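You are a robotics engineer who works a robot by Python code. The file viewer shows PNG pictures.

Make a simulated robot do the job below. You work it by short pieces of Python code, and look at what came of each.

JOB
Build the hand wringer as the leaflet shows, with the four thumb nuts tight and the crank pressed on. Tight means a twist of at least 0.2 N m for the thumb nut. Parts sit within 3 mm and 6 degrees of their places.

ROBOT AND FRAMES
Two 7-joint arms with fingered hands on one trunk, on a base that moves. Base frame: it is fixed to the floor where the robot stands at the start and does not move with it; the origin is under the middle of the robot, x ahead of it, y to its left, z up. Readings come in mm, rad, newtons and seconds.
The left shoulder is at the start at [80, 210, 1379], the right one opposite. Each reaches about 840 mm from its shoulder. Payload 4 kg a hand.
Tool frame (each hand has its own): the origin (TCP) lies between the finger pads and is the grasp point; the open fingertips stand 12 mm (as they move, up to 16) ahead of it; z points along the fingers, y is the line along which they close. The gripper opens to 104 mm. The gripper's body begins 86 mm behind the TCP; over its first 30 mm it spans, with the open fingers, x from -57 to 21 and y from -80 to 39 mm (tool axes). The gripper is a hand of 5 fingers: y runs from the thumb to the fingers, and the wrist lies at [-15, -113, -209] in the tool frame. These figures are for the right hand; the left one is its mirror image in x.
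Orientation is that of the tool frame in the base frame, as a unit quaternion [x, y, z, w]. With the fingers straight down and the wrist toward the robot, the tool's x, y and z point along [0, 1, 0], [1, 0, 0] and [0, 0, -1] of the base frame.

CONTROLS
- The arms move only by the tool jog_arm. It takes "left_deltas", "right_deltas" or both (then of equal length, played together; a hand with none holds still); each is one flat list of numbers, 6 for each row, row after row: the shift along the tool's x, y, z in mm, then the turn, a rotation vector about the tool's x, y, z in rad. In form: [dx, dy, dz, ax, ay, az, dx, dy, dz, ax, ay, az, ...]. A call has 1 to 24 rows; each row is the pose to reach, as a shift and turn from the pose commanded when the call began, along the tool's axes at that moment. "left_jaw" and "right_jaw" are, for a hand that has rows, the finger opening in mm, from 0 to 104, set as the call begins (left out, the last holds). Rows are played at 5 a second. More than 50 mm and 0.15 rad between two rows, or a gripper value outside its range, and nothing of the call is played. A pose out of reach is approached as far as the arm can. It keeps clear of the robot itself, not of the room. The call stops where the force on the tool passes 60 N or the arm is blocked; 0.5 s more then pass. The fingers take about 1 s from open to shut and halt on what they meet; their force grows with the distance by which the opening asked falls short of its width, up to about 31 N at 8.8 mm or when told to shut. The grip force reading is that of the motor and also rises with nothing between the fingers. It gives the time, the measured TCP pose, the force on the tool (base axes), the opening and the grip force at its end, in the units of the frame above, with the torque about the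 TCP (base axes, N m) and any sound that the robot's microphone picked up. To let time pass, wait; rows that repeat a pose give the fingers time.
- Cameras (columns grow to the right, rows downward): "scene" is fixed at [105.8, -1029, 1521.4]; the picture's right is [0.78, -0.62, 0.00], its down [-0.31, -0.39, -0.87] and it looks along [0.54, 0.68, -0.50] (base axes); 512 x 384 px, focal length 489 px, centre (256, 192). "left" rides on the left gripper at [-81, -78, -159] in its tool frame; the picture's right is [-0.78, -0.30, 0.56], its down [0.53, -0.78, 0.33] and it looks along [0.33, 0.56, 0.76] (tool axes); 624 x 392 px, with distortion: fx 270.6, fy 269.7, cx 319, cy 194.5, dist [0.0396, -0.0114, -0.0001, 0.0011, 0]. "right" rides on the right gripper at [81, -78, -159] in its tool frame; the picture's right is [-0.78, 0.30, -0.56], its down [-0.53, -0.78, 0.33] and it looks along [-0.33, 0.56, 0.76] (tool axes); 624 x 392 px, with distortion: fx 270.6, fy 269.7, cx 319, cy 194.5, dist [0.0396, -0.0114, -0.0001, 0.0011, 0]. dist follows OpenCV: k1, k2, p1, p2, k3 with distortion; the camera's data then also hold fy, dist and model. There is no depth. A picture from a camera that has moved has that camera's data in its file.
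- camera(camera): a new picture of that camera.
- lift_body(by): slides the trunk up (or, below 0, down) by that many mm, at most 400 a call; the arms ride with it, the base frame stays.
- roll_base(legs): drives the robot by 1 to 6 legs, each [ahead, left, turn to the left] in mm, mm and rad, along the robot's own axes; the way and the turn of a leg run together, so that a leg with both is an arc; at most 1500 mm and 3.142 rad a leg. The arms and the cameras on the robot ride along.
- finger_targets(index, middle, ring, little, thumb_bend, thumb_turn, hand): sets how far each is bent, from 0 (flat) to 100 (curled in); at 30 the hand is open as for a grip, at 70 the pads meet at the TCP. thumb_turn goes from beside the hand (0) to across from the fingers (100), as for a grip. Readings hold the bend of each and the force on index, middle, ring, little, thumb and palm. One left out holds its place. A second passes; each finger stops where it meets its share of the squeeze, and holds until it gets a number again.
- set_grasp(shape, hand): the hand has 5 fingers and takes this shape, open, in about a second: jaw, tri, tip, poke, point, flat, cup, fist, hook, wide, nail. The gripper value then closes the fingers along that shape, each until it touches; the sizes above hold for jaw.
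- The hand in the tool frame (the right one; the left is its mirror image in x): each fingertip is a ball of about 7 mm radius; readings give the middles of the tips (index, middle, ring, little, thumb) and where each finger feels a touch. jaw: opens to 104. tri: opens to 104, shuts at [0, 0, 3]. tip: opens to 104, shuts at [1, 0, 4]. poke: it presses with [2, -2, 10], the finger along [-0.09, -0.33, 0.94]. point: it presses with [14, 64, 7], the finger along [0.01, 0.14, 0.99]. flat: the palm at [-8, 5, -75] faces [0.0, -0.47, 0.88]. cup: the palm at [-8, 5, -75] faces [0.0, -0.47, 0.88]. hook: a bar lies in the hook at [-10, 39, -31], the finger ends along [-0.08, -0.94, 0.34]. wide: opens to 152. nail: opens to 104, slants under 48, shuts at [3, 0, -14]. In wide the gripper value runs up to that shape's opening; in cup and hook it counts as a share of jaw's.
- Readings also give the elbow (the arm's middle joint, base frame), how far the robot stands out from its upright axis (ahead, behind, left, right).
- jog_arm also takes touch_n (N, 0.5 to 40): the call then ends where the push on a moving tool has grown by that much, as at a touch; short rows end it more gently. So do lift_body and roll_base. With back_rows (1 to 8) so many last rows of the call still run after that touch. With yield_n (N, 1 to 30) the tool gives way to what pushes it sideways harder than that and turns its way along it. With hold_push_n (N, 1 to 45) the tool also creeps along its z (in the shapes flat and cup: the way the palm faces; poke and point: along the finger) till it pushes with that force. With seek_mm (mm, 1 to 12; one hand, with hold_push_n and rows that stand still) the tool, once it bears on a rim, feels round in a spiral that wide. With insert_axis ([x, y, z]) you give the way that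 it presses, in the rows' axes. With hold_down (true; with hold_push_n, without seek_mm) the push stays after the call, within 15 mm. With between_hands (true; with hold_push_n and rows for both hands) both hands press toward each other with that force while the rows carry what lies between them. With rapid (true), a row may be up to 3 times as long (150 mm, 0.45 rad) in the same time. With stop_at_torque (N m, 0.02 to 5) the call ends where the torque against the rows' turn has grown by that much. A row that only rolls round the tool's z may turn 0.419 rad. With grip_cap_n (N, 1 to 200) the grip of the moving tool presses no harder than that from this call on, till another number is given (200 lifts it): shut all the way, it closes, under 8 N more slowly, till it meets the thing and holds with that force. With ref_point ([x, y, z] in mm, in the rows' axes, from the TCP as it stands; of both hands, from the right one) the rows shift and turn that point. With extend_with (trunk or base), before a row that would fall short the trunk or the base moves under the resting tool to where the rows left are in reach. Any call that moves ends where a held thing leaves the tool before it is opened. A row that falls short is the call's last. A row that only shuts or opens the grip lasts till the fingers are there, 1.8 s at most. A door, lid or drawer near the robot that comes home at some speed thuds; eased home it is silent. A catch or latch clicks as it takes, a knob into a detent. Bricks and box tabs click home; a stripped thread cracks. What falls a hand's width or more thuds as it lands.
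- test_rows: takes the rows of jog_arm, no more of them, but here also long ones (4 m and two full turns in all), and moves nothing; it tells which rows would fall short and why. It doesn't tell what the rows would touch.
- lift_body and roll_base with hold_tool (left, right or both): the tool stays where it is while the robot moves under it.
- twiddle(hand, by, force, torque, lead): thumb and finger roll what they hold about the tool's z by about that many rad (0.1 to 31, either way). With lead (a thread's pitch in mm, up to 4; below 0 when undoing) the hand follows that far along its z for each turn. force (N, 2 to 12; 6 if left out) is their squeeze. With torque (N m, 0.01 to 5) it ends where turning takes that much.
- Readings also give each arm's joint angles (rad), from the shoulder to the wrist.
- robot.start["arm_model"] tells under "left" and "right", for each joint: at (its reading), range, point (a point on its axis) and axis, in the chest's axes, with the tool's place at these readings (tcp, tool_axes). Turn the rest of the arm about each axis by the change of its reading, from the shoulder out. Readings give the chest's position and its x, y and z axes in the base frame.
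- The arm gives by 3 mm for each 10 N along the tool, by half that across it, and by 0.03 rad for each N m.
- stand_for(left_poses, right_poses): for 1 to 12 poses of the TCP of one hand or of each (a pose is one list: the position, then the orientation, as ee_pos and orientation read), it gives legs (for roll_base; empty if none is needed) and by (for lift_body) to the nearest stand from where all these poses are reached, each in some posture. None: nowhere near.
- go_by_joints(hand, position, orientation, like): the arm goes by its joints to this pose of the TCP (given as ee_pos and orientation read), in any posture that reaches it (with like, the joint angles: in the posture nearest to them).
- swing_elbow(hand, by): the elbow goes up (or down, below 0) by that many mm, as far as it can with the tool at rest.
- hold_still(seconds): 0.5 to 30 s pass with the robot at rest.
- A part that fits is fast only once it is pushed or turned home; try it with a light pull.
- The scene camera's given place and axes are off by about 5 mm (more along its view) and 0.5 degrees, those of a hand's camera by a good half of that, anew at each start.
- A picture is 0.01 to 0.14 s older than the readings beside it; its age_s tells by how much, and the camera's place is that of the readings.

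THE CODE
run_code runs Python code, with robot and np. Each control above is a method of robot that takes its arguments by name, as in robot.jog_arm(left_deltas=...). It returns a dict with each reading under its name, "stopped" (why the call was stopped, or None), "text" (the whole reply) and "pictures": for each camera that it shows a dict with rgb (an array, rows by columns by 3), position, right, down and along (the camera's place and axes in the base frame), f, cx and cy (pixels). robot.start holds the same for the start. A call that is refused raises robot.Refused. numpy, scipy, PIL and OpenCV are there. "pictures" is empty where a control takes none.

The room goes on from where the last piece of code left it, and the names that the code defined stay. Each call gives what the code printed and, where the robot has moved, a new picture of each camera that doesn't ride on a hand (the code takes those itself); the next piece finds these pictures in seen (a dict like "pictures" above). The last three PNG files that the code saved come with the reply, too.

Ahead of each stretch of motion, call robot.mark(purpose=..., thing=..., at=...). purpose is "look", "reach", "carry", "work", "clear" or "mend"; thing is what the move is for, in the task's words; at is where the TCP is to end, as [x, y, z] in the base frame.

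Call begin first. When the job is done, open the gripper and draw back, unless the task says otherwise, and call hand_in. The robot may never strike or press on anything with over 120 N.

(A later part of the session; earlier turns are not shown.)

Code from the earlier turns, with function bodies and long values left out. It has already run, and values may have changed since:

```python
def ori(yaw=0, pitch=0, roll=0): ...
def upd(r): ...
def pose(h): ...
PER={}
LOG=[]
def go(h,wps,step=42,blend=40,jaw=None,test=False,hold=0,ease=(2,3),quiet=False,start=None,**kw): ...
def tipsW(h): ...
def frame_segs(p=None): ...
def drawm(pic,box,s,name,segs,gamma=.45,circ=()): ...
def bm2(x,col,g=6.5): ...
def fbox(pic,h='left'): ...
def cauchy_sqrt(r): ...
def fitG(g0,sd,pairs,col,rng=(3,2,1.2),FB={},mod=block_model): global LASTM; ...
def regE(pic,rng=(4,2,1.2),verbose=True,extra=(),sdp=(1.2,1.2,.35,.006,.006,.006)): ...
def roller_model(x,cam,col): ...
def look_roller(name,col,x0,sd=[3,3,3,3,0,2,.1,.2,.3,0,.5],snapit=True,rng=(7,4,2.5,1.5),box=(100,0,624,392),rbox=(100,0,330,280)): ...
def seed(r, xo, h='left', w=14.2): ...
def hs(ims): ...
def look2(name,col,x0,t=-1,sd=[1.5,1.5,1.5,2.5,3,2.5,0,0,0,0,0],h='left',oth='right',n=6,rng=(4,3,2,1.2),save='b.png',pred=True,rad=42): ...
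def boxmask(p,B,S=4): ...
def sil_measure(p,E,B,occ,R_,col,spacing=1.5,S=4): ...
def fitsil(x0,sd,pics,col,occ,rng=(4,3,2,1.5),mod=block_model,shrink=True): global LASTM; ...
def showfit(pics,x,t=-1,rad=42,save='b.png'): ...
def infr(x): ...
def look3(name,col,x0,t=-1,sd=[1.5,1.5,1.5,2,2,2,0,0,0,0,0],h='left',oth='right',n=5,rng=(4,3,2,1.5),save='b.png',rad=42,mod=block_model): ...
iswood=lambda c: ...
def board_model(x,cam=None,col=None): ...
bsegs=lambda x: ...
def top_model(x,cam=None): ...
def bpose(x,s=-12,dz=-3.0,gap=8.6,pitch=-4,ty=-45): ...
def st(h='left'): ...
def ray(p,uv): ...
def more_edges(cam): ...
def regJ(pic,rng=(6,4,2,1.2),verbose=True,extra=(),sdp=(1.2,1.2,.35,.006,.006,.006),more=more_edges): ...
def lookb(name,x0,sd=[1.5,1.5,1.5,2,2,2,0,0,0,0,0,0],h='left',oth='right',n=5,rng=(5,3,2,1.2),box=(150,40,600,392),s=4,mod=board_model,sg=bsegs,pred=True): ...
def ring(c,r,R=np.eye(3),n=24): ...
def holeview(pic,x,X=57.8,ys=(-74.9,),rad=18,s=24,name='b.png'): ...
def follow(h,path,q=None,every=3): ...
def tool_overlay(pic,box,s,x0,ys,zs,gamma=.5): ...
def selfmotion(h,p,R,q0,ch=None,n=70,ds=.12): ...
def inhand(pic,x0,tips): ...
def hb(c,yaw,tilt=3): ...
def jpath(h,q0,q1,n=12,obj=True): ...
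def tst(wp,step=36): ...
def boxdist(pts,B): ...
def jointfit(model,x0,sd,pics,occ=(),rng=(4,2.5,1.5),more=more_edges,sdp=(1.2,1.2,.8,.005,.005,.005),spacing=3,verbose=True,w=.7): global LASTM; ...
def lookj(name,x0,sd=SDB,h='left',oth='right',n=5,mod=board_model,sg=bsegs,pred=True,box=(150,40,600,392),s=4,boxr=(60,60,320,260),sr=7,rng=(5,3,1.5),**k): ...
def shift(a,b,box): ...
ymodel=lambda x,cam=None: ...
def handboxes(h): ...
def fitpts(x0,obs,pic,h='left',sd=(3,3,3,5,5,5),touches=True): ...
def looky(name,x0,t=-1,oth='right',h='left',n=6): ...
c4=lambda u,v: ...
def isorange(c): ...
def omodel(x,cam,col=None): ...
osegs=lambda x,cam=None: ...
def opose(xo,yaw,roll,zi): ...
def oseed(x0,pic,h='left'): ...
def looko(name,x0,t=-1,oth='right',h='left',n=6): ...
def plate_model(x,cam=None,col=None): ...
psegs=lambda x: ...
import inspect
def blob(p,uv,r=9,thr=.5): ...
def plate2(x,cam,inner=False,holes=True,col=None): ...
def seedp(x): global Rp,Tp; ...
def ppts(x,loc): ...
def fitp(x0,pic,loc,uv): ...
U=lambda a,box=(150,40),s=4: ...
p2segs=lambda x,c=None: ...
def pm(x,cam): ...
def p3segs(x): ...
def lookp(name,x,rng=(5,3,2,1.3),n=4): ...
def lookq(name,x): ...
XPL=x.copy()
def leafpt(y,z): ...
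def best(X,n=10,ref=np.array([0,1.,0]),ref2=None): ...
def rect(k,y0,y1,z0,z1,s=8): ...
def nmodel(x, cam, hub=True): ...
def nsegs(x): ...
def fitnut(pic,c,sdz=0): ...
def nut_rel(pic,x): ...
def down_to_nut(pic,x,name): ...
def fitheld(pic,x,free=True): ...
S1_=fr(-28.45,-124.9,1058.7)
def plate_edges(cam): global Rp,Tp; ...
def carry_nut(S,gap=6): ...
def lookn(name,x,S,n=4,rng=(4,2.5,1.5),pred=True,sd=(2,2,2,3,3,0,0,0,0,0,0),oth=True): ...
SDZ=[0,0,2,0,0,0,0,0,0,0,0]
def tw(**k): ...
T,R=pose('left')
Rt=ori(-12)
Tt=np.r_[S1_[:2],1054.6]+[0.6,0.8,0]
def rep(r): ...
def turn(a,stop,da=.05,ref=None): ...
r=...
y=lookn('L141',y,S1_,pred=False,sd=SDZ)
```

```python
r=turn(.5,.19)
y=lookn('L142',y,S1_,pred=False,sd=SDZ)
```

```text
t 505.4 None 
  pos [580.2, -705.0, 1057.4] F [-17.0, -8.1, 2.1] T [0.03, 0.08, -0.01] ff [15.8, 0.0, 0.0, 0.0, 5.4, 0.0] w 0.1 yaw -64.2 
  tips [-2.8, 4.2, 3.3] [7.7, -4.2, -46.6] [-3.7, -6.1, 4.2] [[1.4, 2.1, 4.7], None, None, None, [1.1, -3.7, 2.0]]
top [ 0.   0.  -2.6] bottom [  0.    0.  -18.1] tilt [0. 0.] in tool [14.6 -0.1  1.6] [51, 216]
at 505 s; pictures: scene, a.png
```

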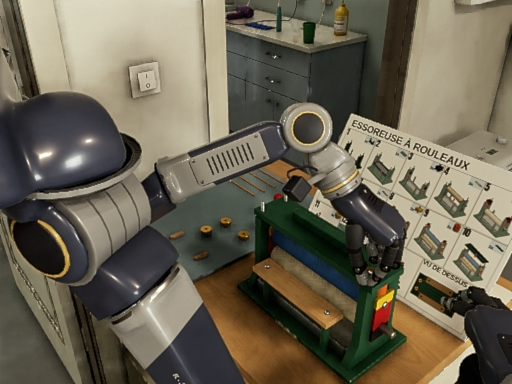

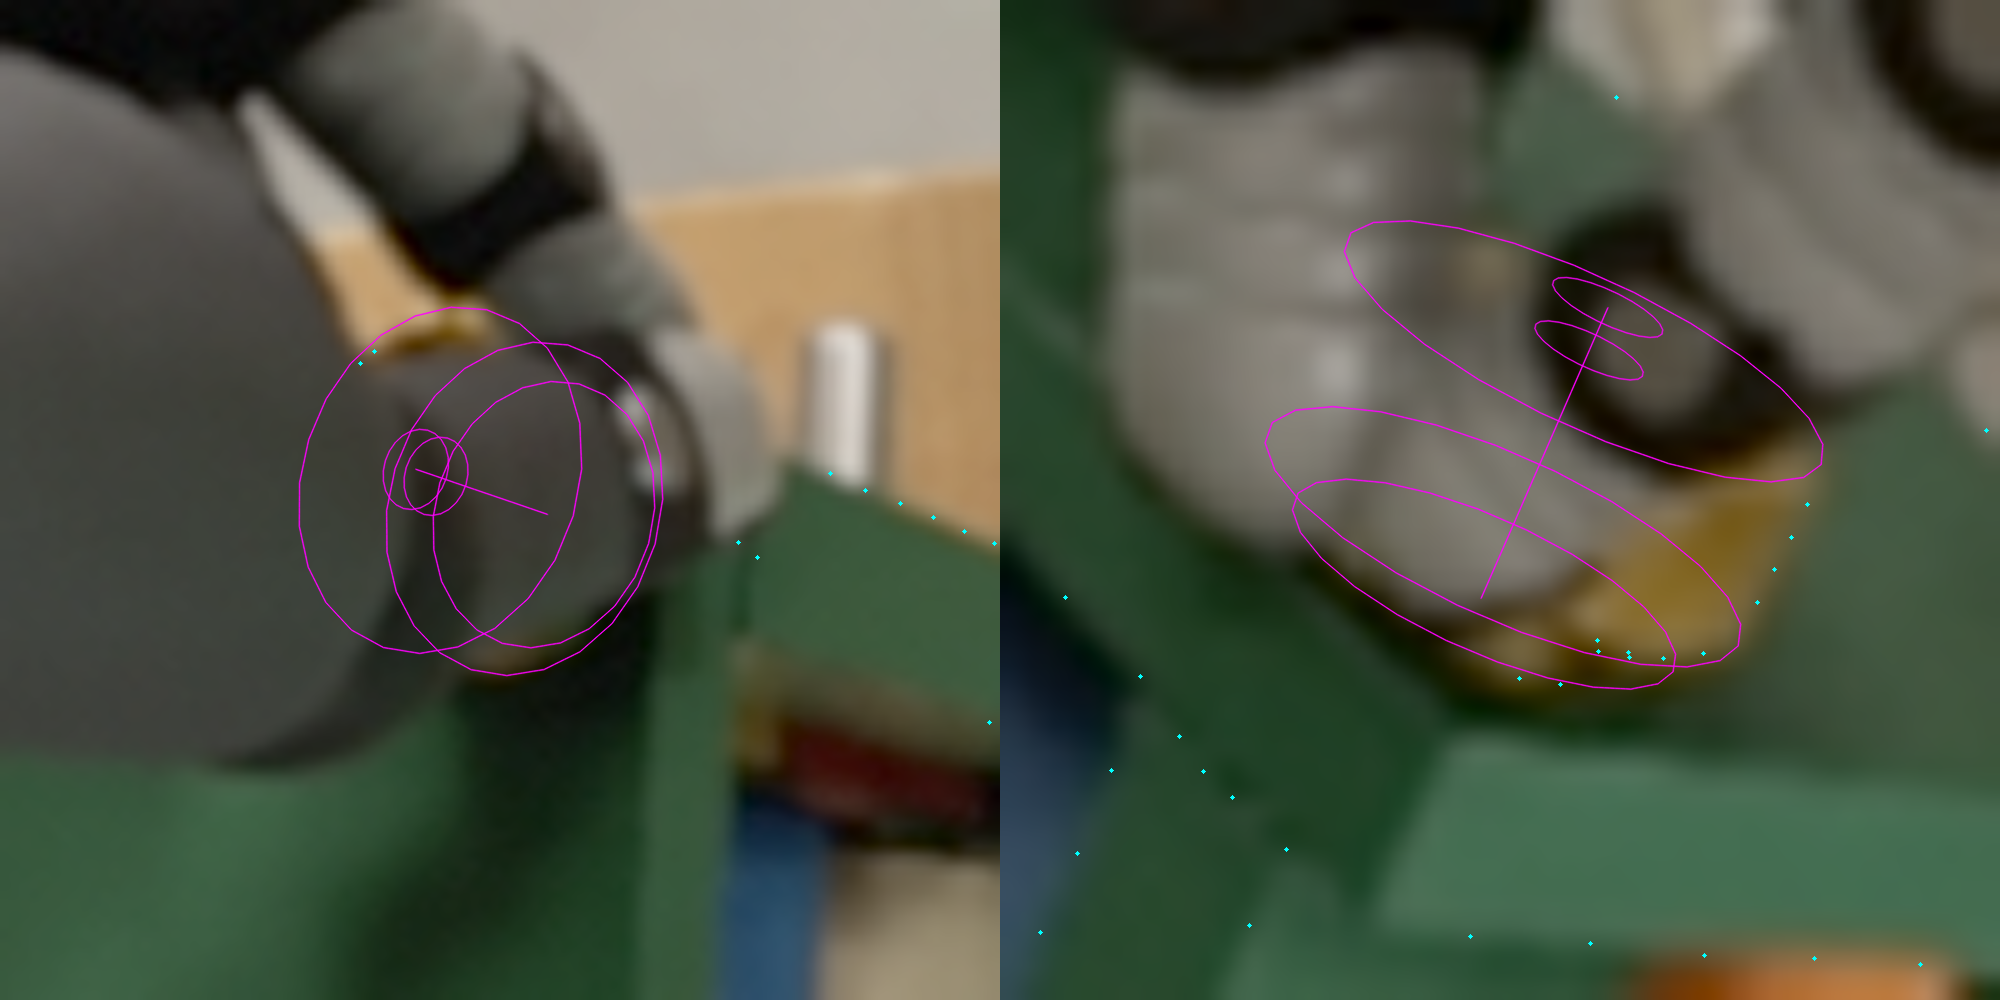

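```python
robot.mark(purpose='mend',thing='thumb nut',at=(S1_+[0,0,-4]).round().tolist())
r=upd(robot.jog_arm(left_deltas=[0]*6,left_jaw=42)); rep(r)
if np.linalg.norm(r['left_ft_force'])<3:
    T,R=pose('left'); Rt=ori(-12); Tt=np.r_[S1_[:2],1054.6]+[0.2,0.2,0]
    r=go('left',[(T+[0,0,16],R,8),(Tt+[0,0,30],Rt)],step=12,ease=(1,2),quiet=True); rep(r)
    r=upd(robot.set_grasp(shape='tri',hand='left')); print(r['left_fingertips'],r['left_bend'])
    y=lookn('L143',y,S1_,pred=False,sd=SDZ); print(PER['L143r'].round(4))
```

```text
t 508.2 None 
  pos [578.3, -705.9, 1057.3] F [-0.1, 0.0, 0.6] T [0.01, -0.04, -0.04] ff [0.1, 0.0, 0.0, 0.0, 0.0, 0.1] w 42.4 yaw -63.7 
  tips [0.0, 28.1, 3.5] [9.2, -4.3, -47.0] [0.7, -29.3, 2.9] None
t 512.8 None 
  pos [605.0, -691.3, 1081.8] F [0.0, 0.2, 0.7] T [0.02, 0.02, 0.01] ff [0.0, 0.1, 0.1, 0.1, 0.0, 0.1] w 42.4 yaw -12.0 
  tips [0.0, 28.1, 3.5] [9.2, -4.3, -47.0] [0.7, -29.3, 2.9] None
[[-9.2, 58.0, 2.9], [10.2, 55.0, 4.0], [25.1, -6.5, -55.4], [35.7, -7.5, -61.7], [0.4, -59.0, 1.4]] [30.0, 33.0, 95.0, 96.0, 34.0, 98.0]
noise 6.5
top [ 0.   0.  -2.1] bottom [  0.    0.  -17.6] tilt [0. 0.] in tool [ -9.8 -11.   26.3] [160, 259]
[-0.6649  0.864  -0.0912 -0.0013 -0.0013  0.0019]
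at 514 s; pictures: scene, a.png
```

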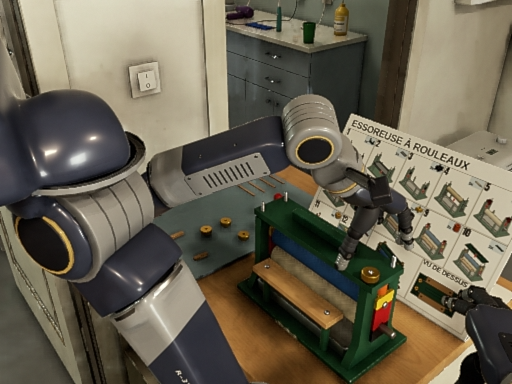

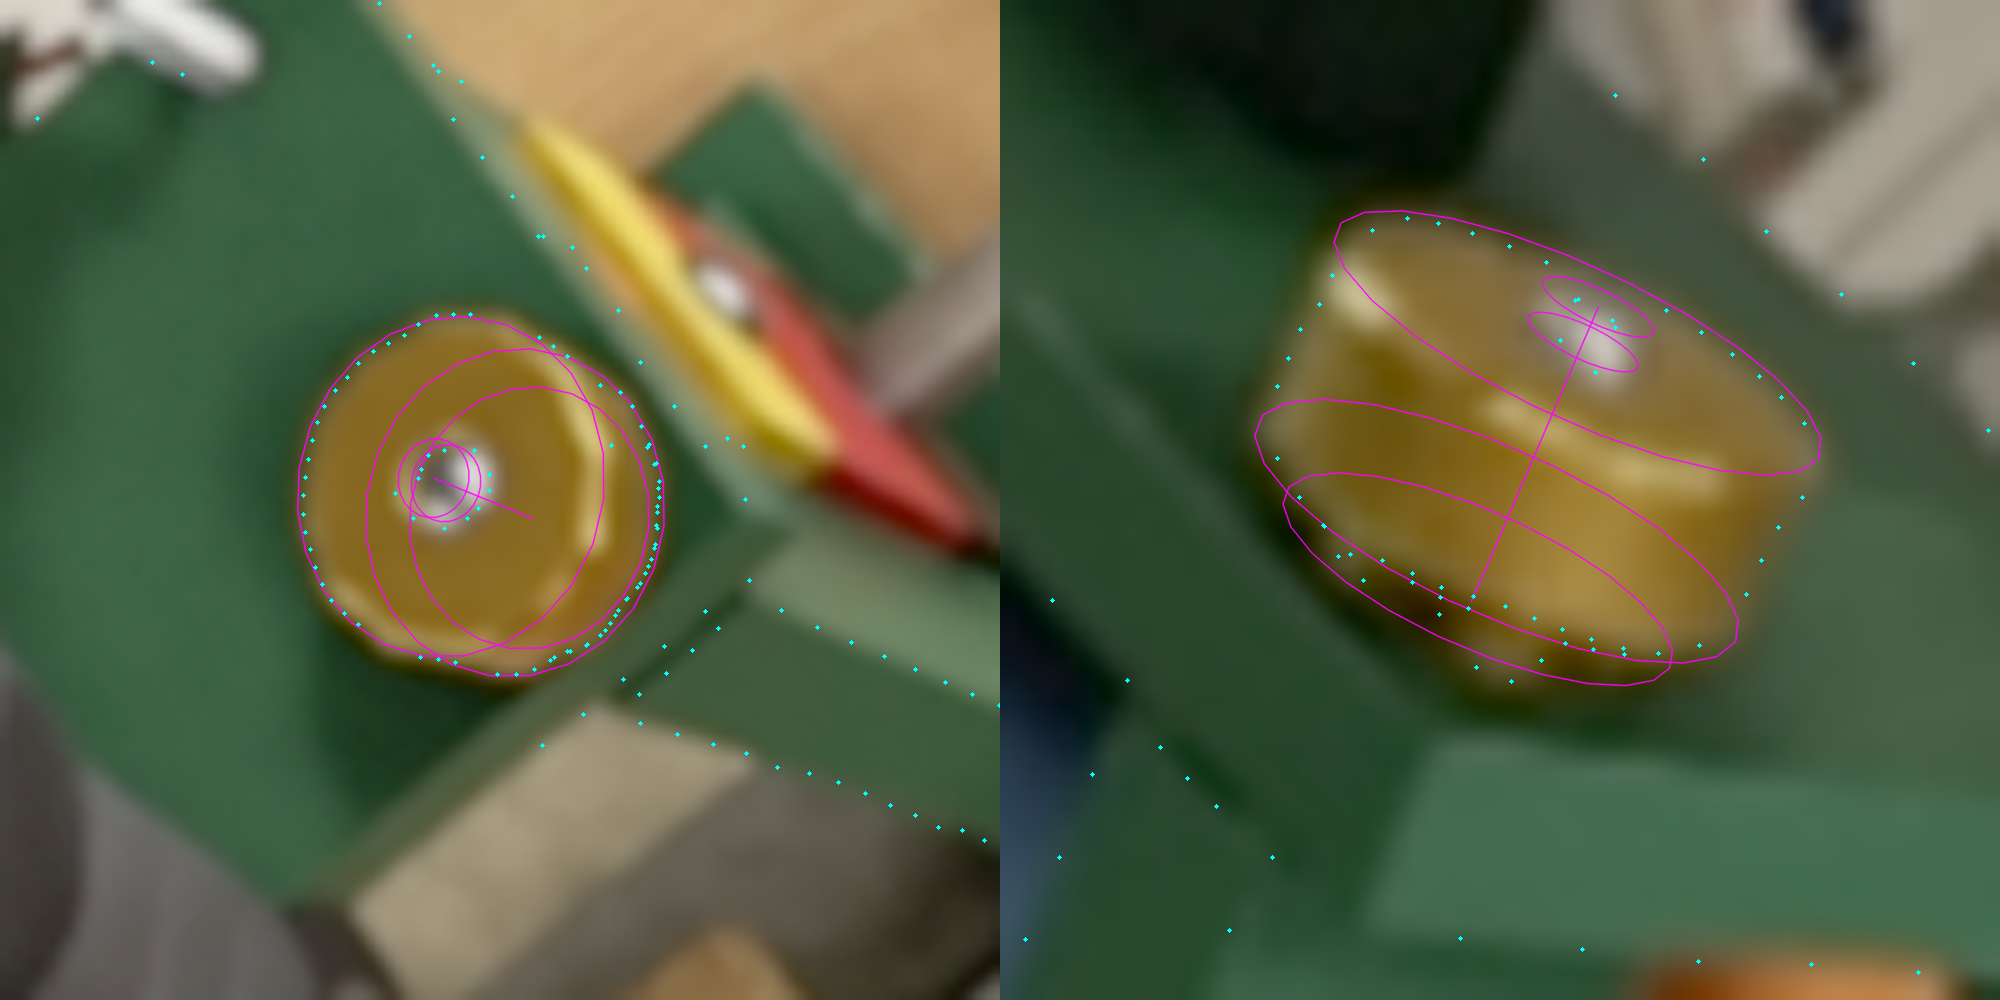

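```python
def centre_on(pic,y,want,jaw,over=0,**k):
    T,R=pose('left'); d=R@(nut_rel(pic,y)-np.array(want)); wp=[(T+d,R)]
    if d[2]<-10: wp=[(T+d*[1,1,0]+[0,0,d[2]+16 if d[2]<-18 else d[2]*.2],R,4)]+wp
    r=go('left',wp,step=7,jaw=jaw,ease=(1,2),quiet=True,**k); rep(r); return r
r=centre_on('L143',y,(0.5,0,-2.5),40,touch_n=4)
y=lookn('L144',y,S1_,pred=False,sd=SDZ)
```

```text
t 515.8 None 
  pos [591.9, -699.0, 1053.9] F [-0.1, -0.3, 0.0] T [0.03, -0.02, 0.03] ff [0.1, 0.0, 0.0, 0.1, 0.0, 0.0] w 39.8 yaw -12.2 
  tips [-8.9, 27.2, 4.0] [9.4, 26.4, 3.4] [0.5, -28.2, 3.3] None
top [ 0.   0.  -1.9] bottom [  0.    0.  -17.4] tilt [0. 0.] in tool [ 0.  -0.9 -3.1] [161, 241]
at 516 s; pictures: scene, a.png
```

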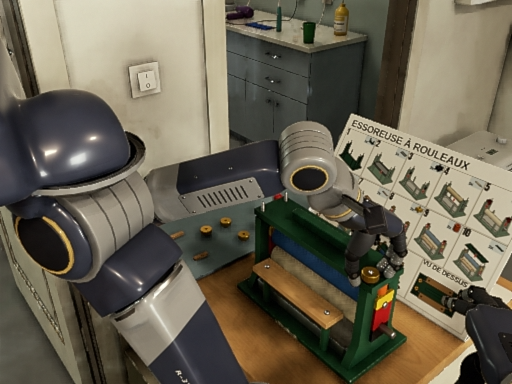

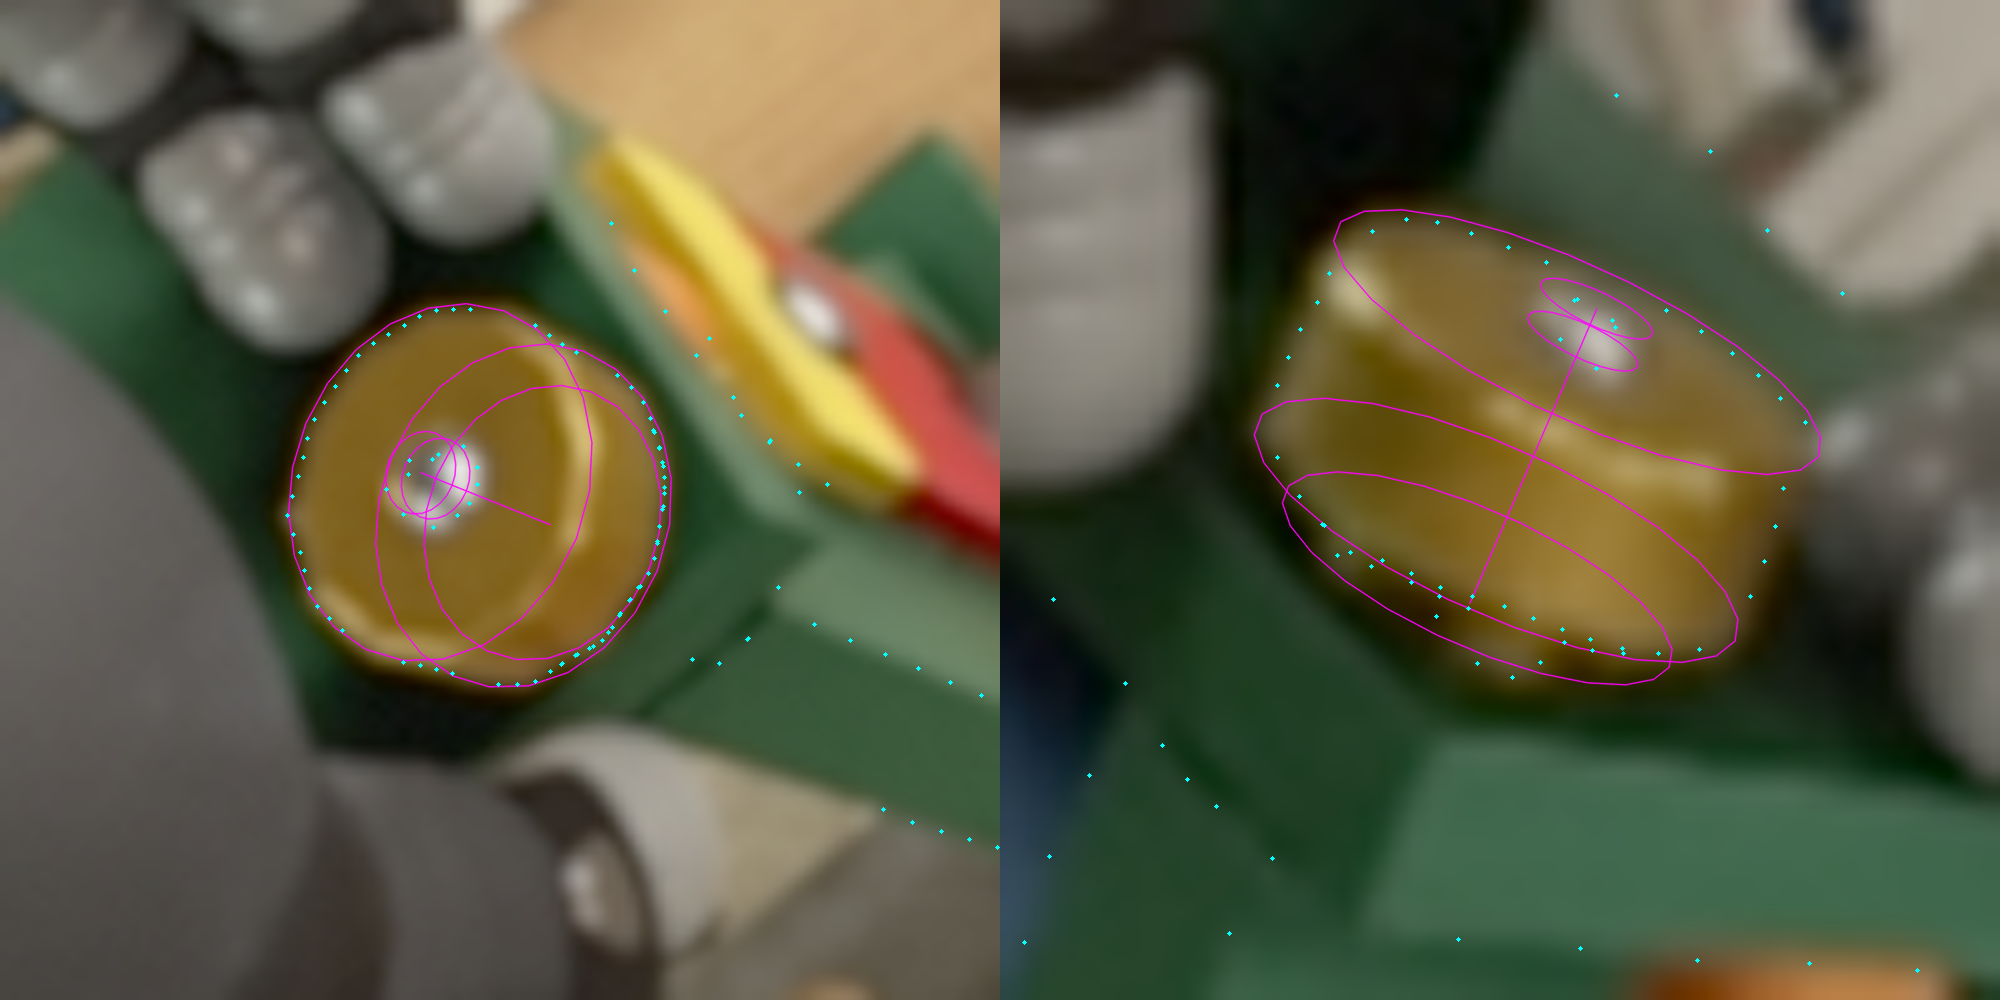

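```python
robot.mark(purpose='work',thing='thumb nut',at=(S1_+[0,0,-4]).round().tolist())
r=upd(robot.jog_arm(left_deltas=[0]*6,left_jaw=0,grip_cap_n=200)); rep(r)
r=turn(.2,.28,da=.04)
y=lookn('L145',y,S1_,pred=False,sd=SDZ)
```

```text
t 517.1 None 
  pos [591.7, -699.1, 1054.0] F [-2.3, 0.8, -0.4] T [0.0, 0.01, -0.02] ff [1.8, 3.2, 0.0, 0.0, 6.3, 0.0] w 18.4 yaw -12.2 
  tips [-8.9, 16.1, 4.4] [9.0, 16.2, 3.6] [0.6, -18.5, 2.9] [[-5.7, 10.5, 3.3], [6.6, 11.0, 4.0], None, None, [-0.5, -12.4, 2.9]]
t 518.6 None 
  pos [590.6, -698.6, 1053.2] F [-2.8, 2.3, 0.3] T [0.01, 0.02, 0.09] ff [15.5, 13.9, 0.0, 0.0, 29.3, 0.0] w 15.3 yaw -23.4 
  tips [-8.5, 16.9, 3.5] [14.0, 10.4, 1.3] [-2.2, -15.9, 3.0] [[-6.4, 11.9, 4.2], [10.1, 8.4, 2.3], None, None, [-1.9, -11.5, 2.5]]
noise 3.97
top [ 0.   0.  -2.5] bottom [  0.   0. -18.] tilt [0. 0.] in tool [ 0.7  0.5 -3. ] [99, 225]
at 519 s; pictures: scene, a.png
```

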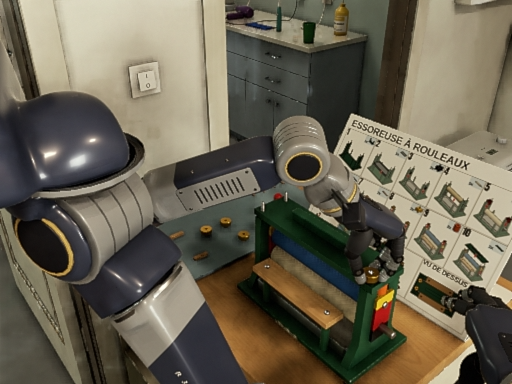

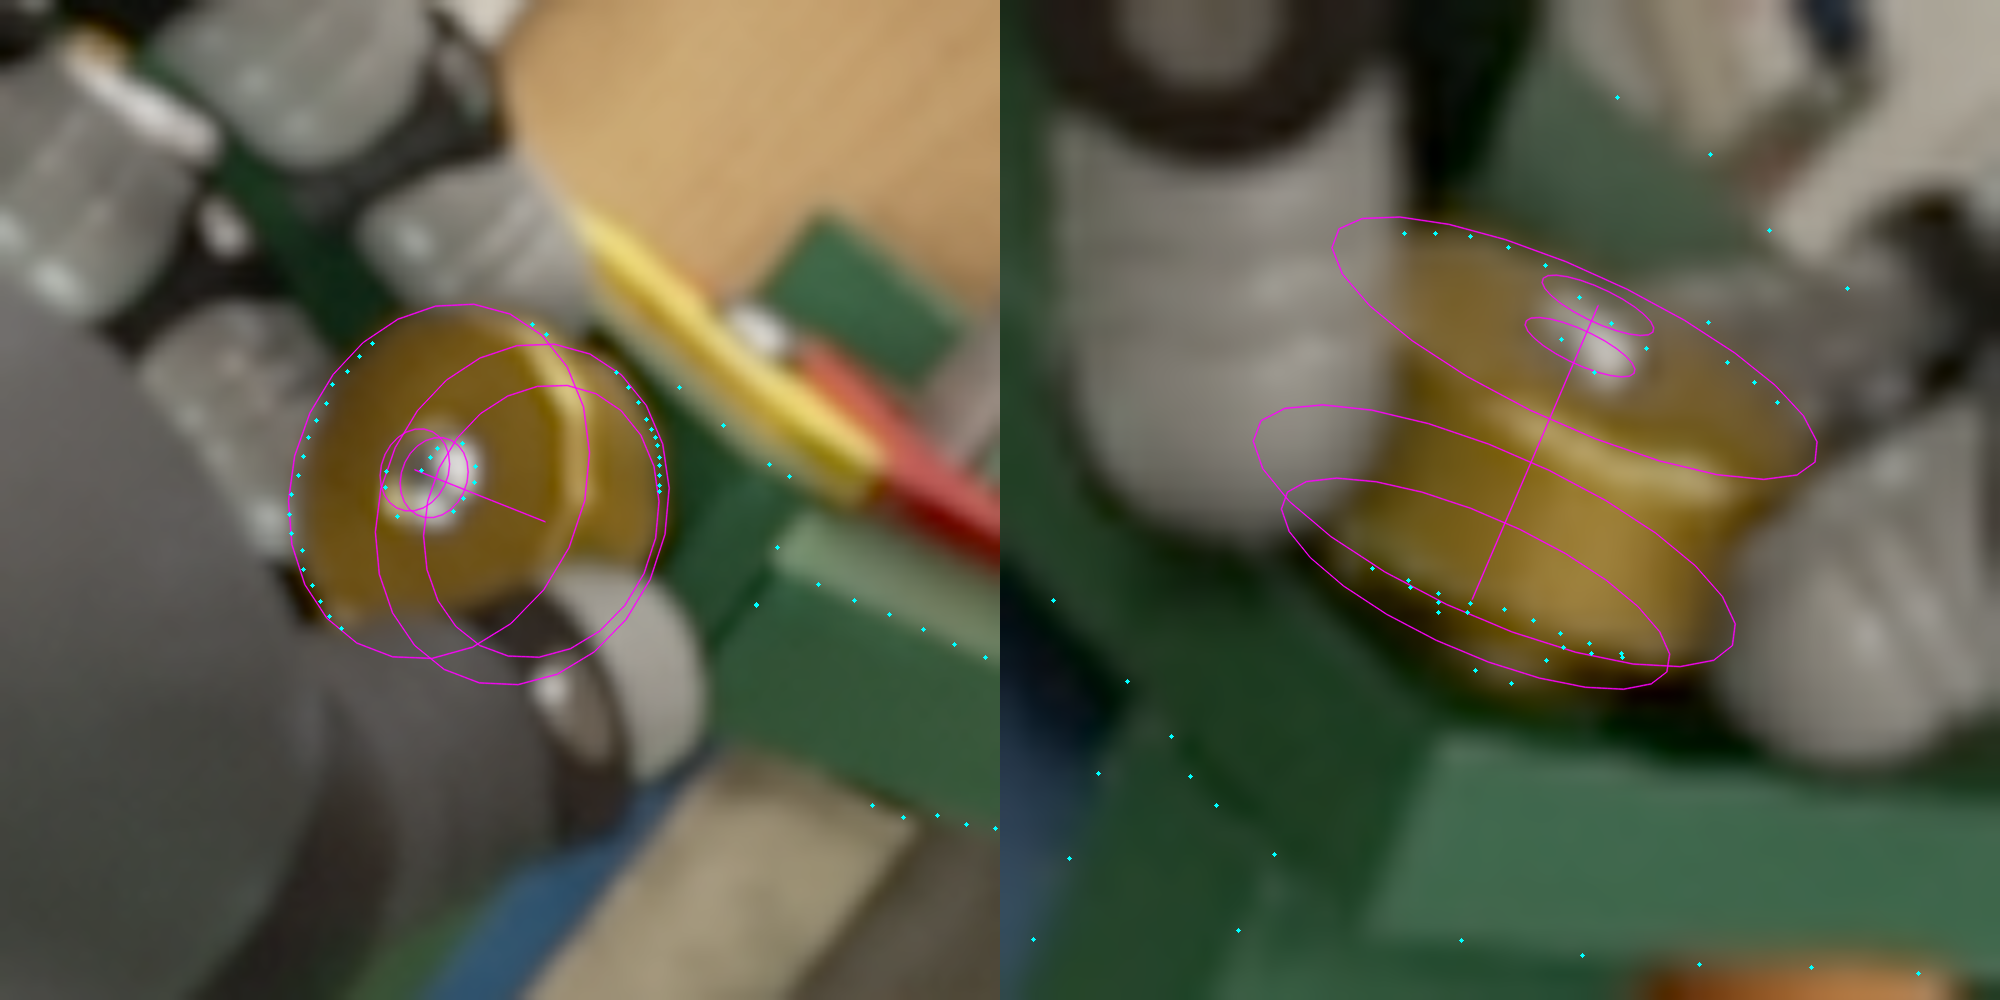

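```python
r=turn(.2,.2,da=.05)
y=lookn('L146',y,S1_,pred=False,sd=SDZ)
```

```text
t 519.8 None 
  pos [592.7, -696.6, 1053.8] F [-0.4, 3.8, 0.5] T [0.03, -0.03, 0.29] ff [14.8, 18.8, 0.0, 0.0, 32.6, 0.1] w 14.1 yaw -34.5 
  tips [-9.5, 14.7, 3.7] [9.4, 12.7, 3.5] [-3.2, -15.6, 2.4] [[-9.2, 12.3, 4.6], [7.2, 9.0, 4.1], None, None, [-2.9, -12.0, 2.9]]
noise 3.02
top [ 0.   0.  -2.4] bottom [  0.    0.  -17.9] tilt [0. 0.] in tool [-1.1  0.7 -1.6] [103, 231]
at 520 s; pictures: scene, a.png
```

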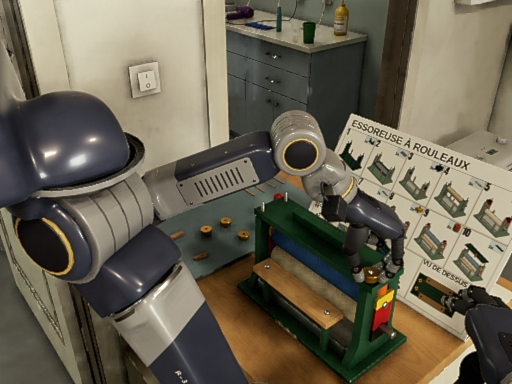

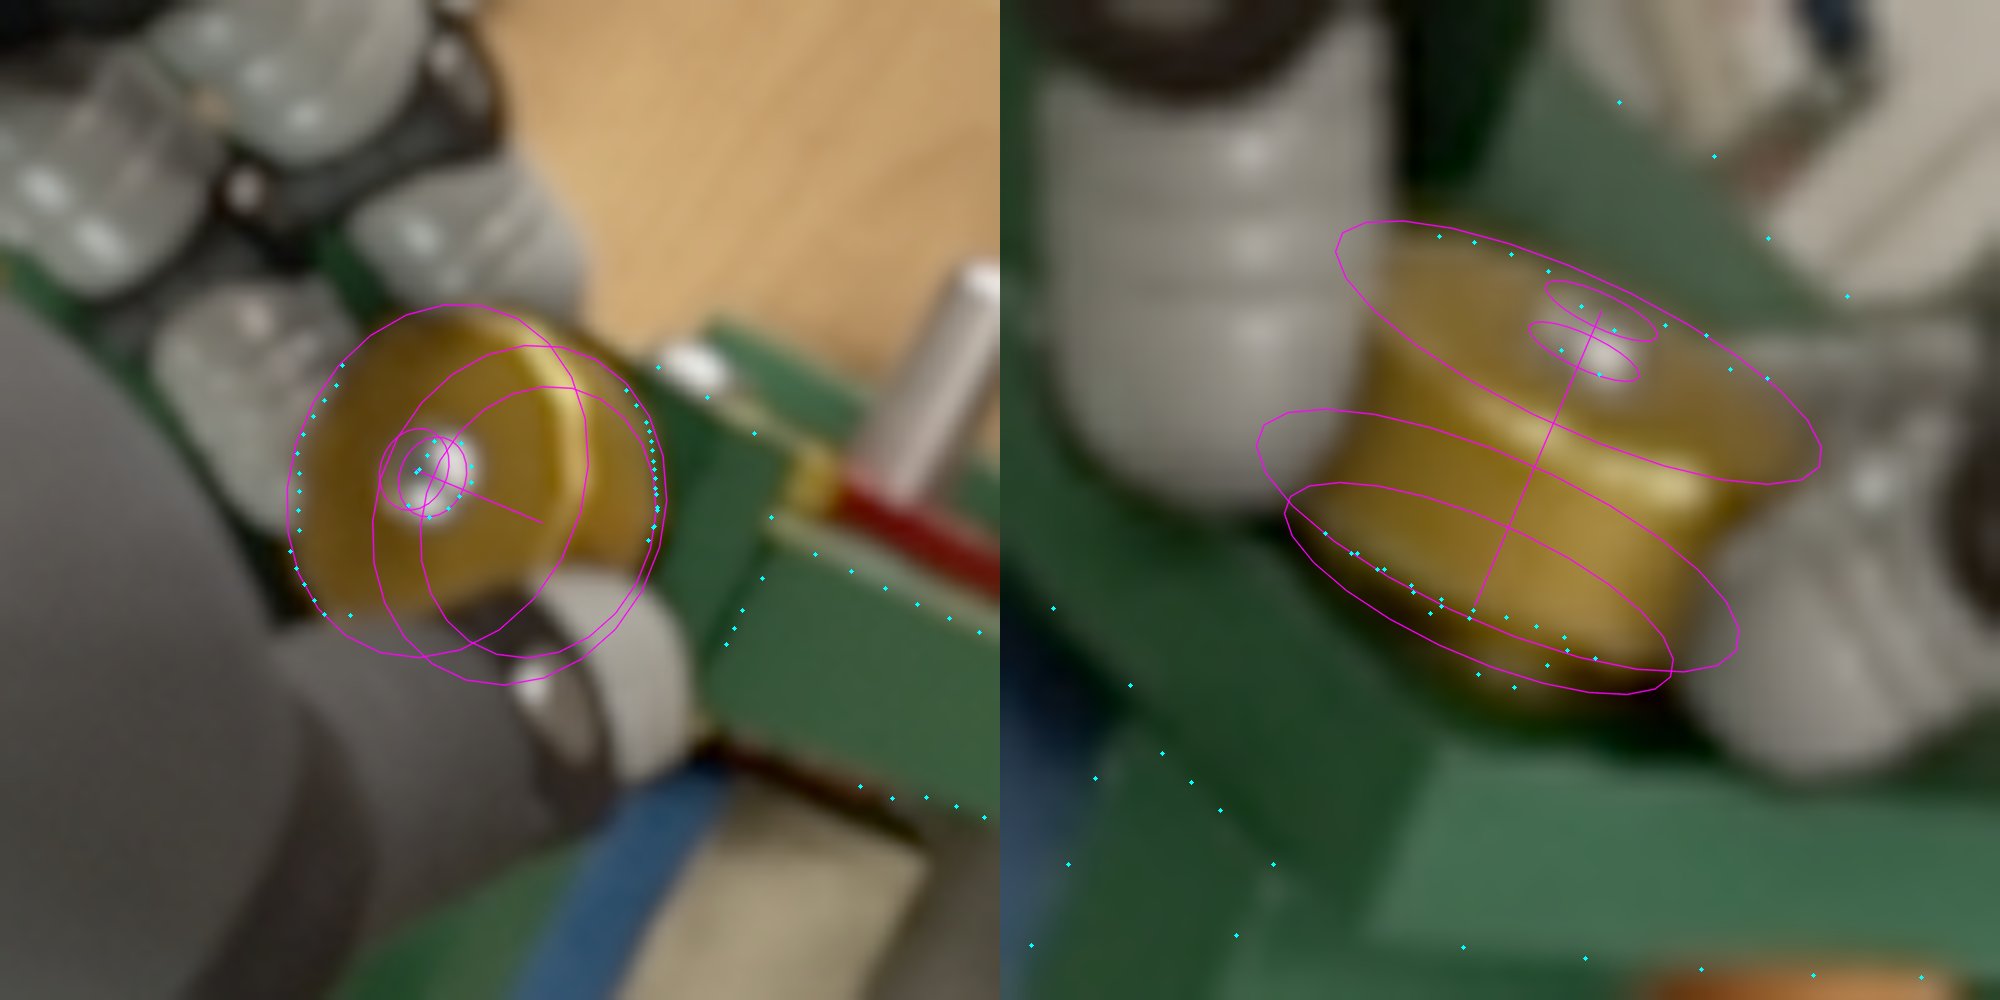

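```python
r=turn(.06,.08,da=.03)
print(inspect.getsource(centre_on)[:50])
```

```text
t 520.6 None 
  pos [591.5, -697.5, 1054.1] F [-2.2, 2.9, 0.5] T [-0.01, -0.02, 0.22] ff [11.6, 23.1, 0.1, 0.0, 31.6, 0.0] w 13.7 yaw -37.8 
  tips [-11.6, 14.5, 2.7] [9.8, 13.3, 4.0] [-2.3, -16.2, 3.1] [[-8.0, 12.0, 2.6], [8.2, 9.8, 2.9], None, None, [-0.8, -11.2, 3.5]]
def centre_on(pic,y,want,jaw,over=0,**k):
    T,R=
at 521 s; pictures: scene
```

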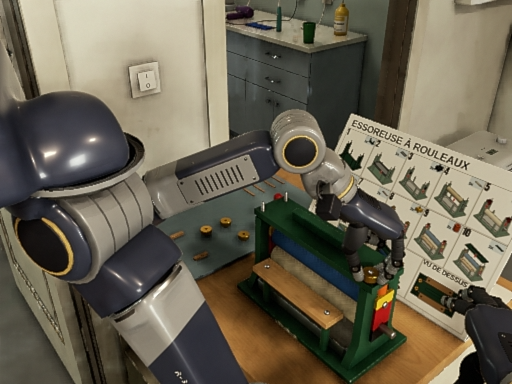

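```python
r=turn(.16,.11,da=.04)
y=lookn('L147',y,S1_,pred=False,sd=SDZ)
```

```text
t 521.8 None 
  pos [590.7, -698.4, 1053.7] F [-3.5, 0.0, 1.4] T [0.01, -0.04, 0.25] ff [14.8, 20.7, 0.0, 0.0, 31.8, 0.0] w 14.5 yaw -46.8 
  tips [-8.8, 14.9, 3.5] [9.1, 14.8, 3.6] [0.5, -16.4, 2.5] [[-7.2, 11.0, 3.0], [6.4, 11.7, 4.0], None, None, [0.8, -12.5, 3.3]]
noise 9.35
noise 4.18
top [ 0.   0.  -2.3] bottom [  0.    0.  -17.8] tilt [0. 0.] in tool [ 1.1  0.8 -2.2] [111, 227]
at 522 s; pictures: scene, a.png
```

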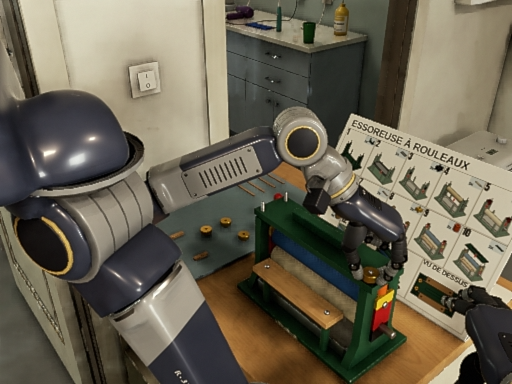

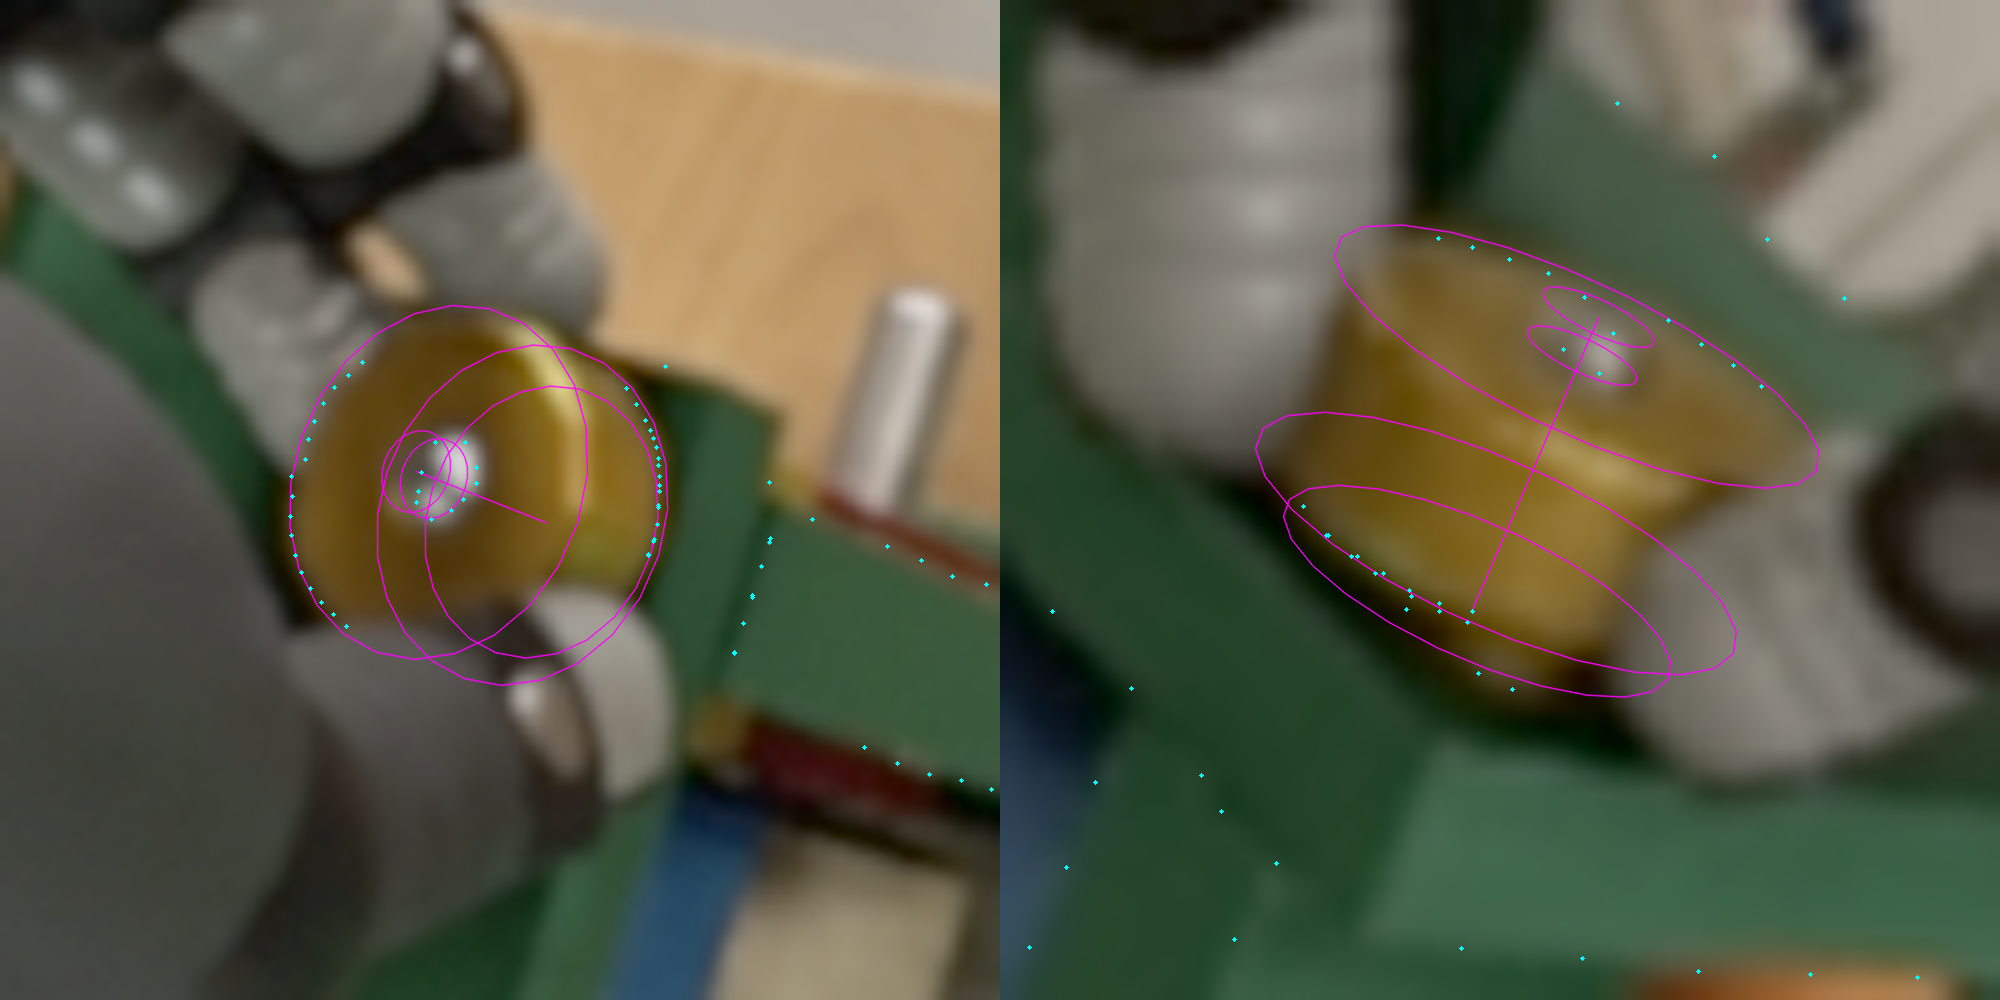

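```python
r=turn(.42,.11,da=.06)
y=lookn('L148',y,S1_,pred=False,sd=SDZ)
```

```text
t 523.5 None 
  pos [583.6, -702.1, 1052.4] F [-12.9, -2.7, 0.1] T [-0.02, 0.03, 0.12] ff [7.6, 19.3, 0.0, 0.0, 29.2, 0.1] w 13.9 yaw -71.6 
  tips [-7.0, 7.8, 0.5] [6.1, 16.2, 3.8] [-0.8, -13.2, 1.4] [[-2.7, 4.4, 1.0], [6.2, 12.3, 3.9], None, None, [0.8, -11.1, 1.1]]
noise 8.7
noise 5.93
top [ 0.   0.  -3.2] bottom [  0.    0.  -18.7] tilt [0. 0.] in tool [ 8.7 -0.3 -2.2] [70, 199]
at 523 s; pictures: scene, a.png
```

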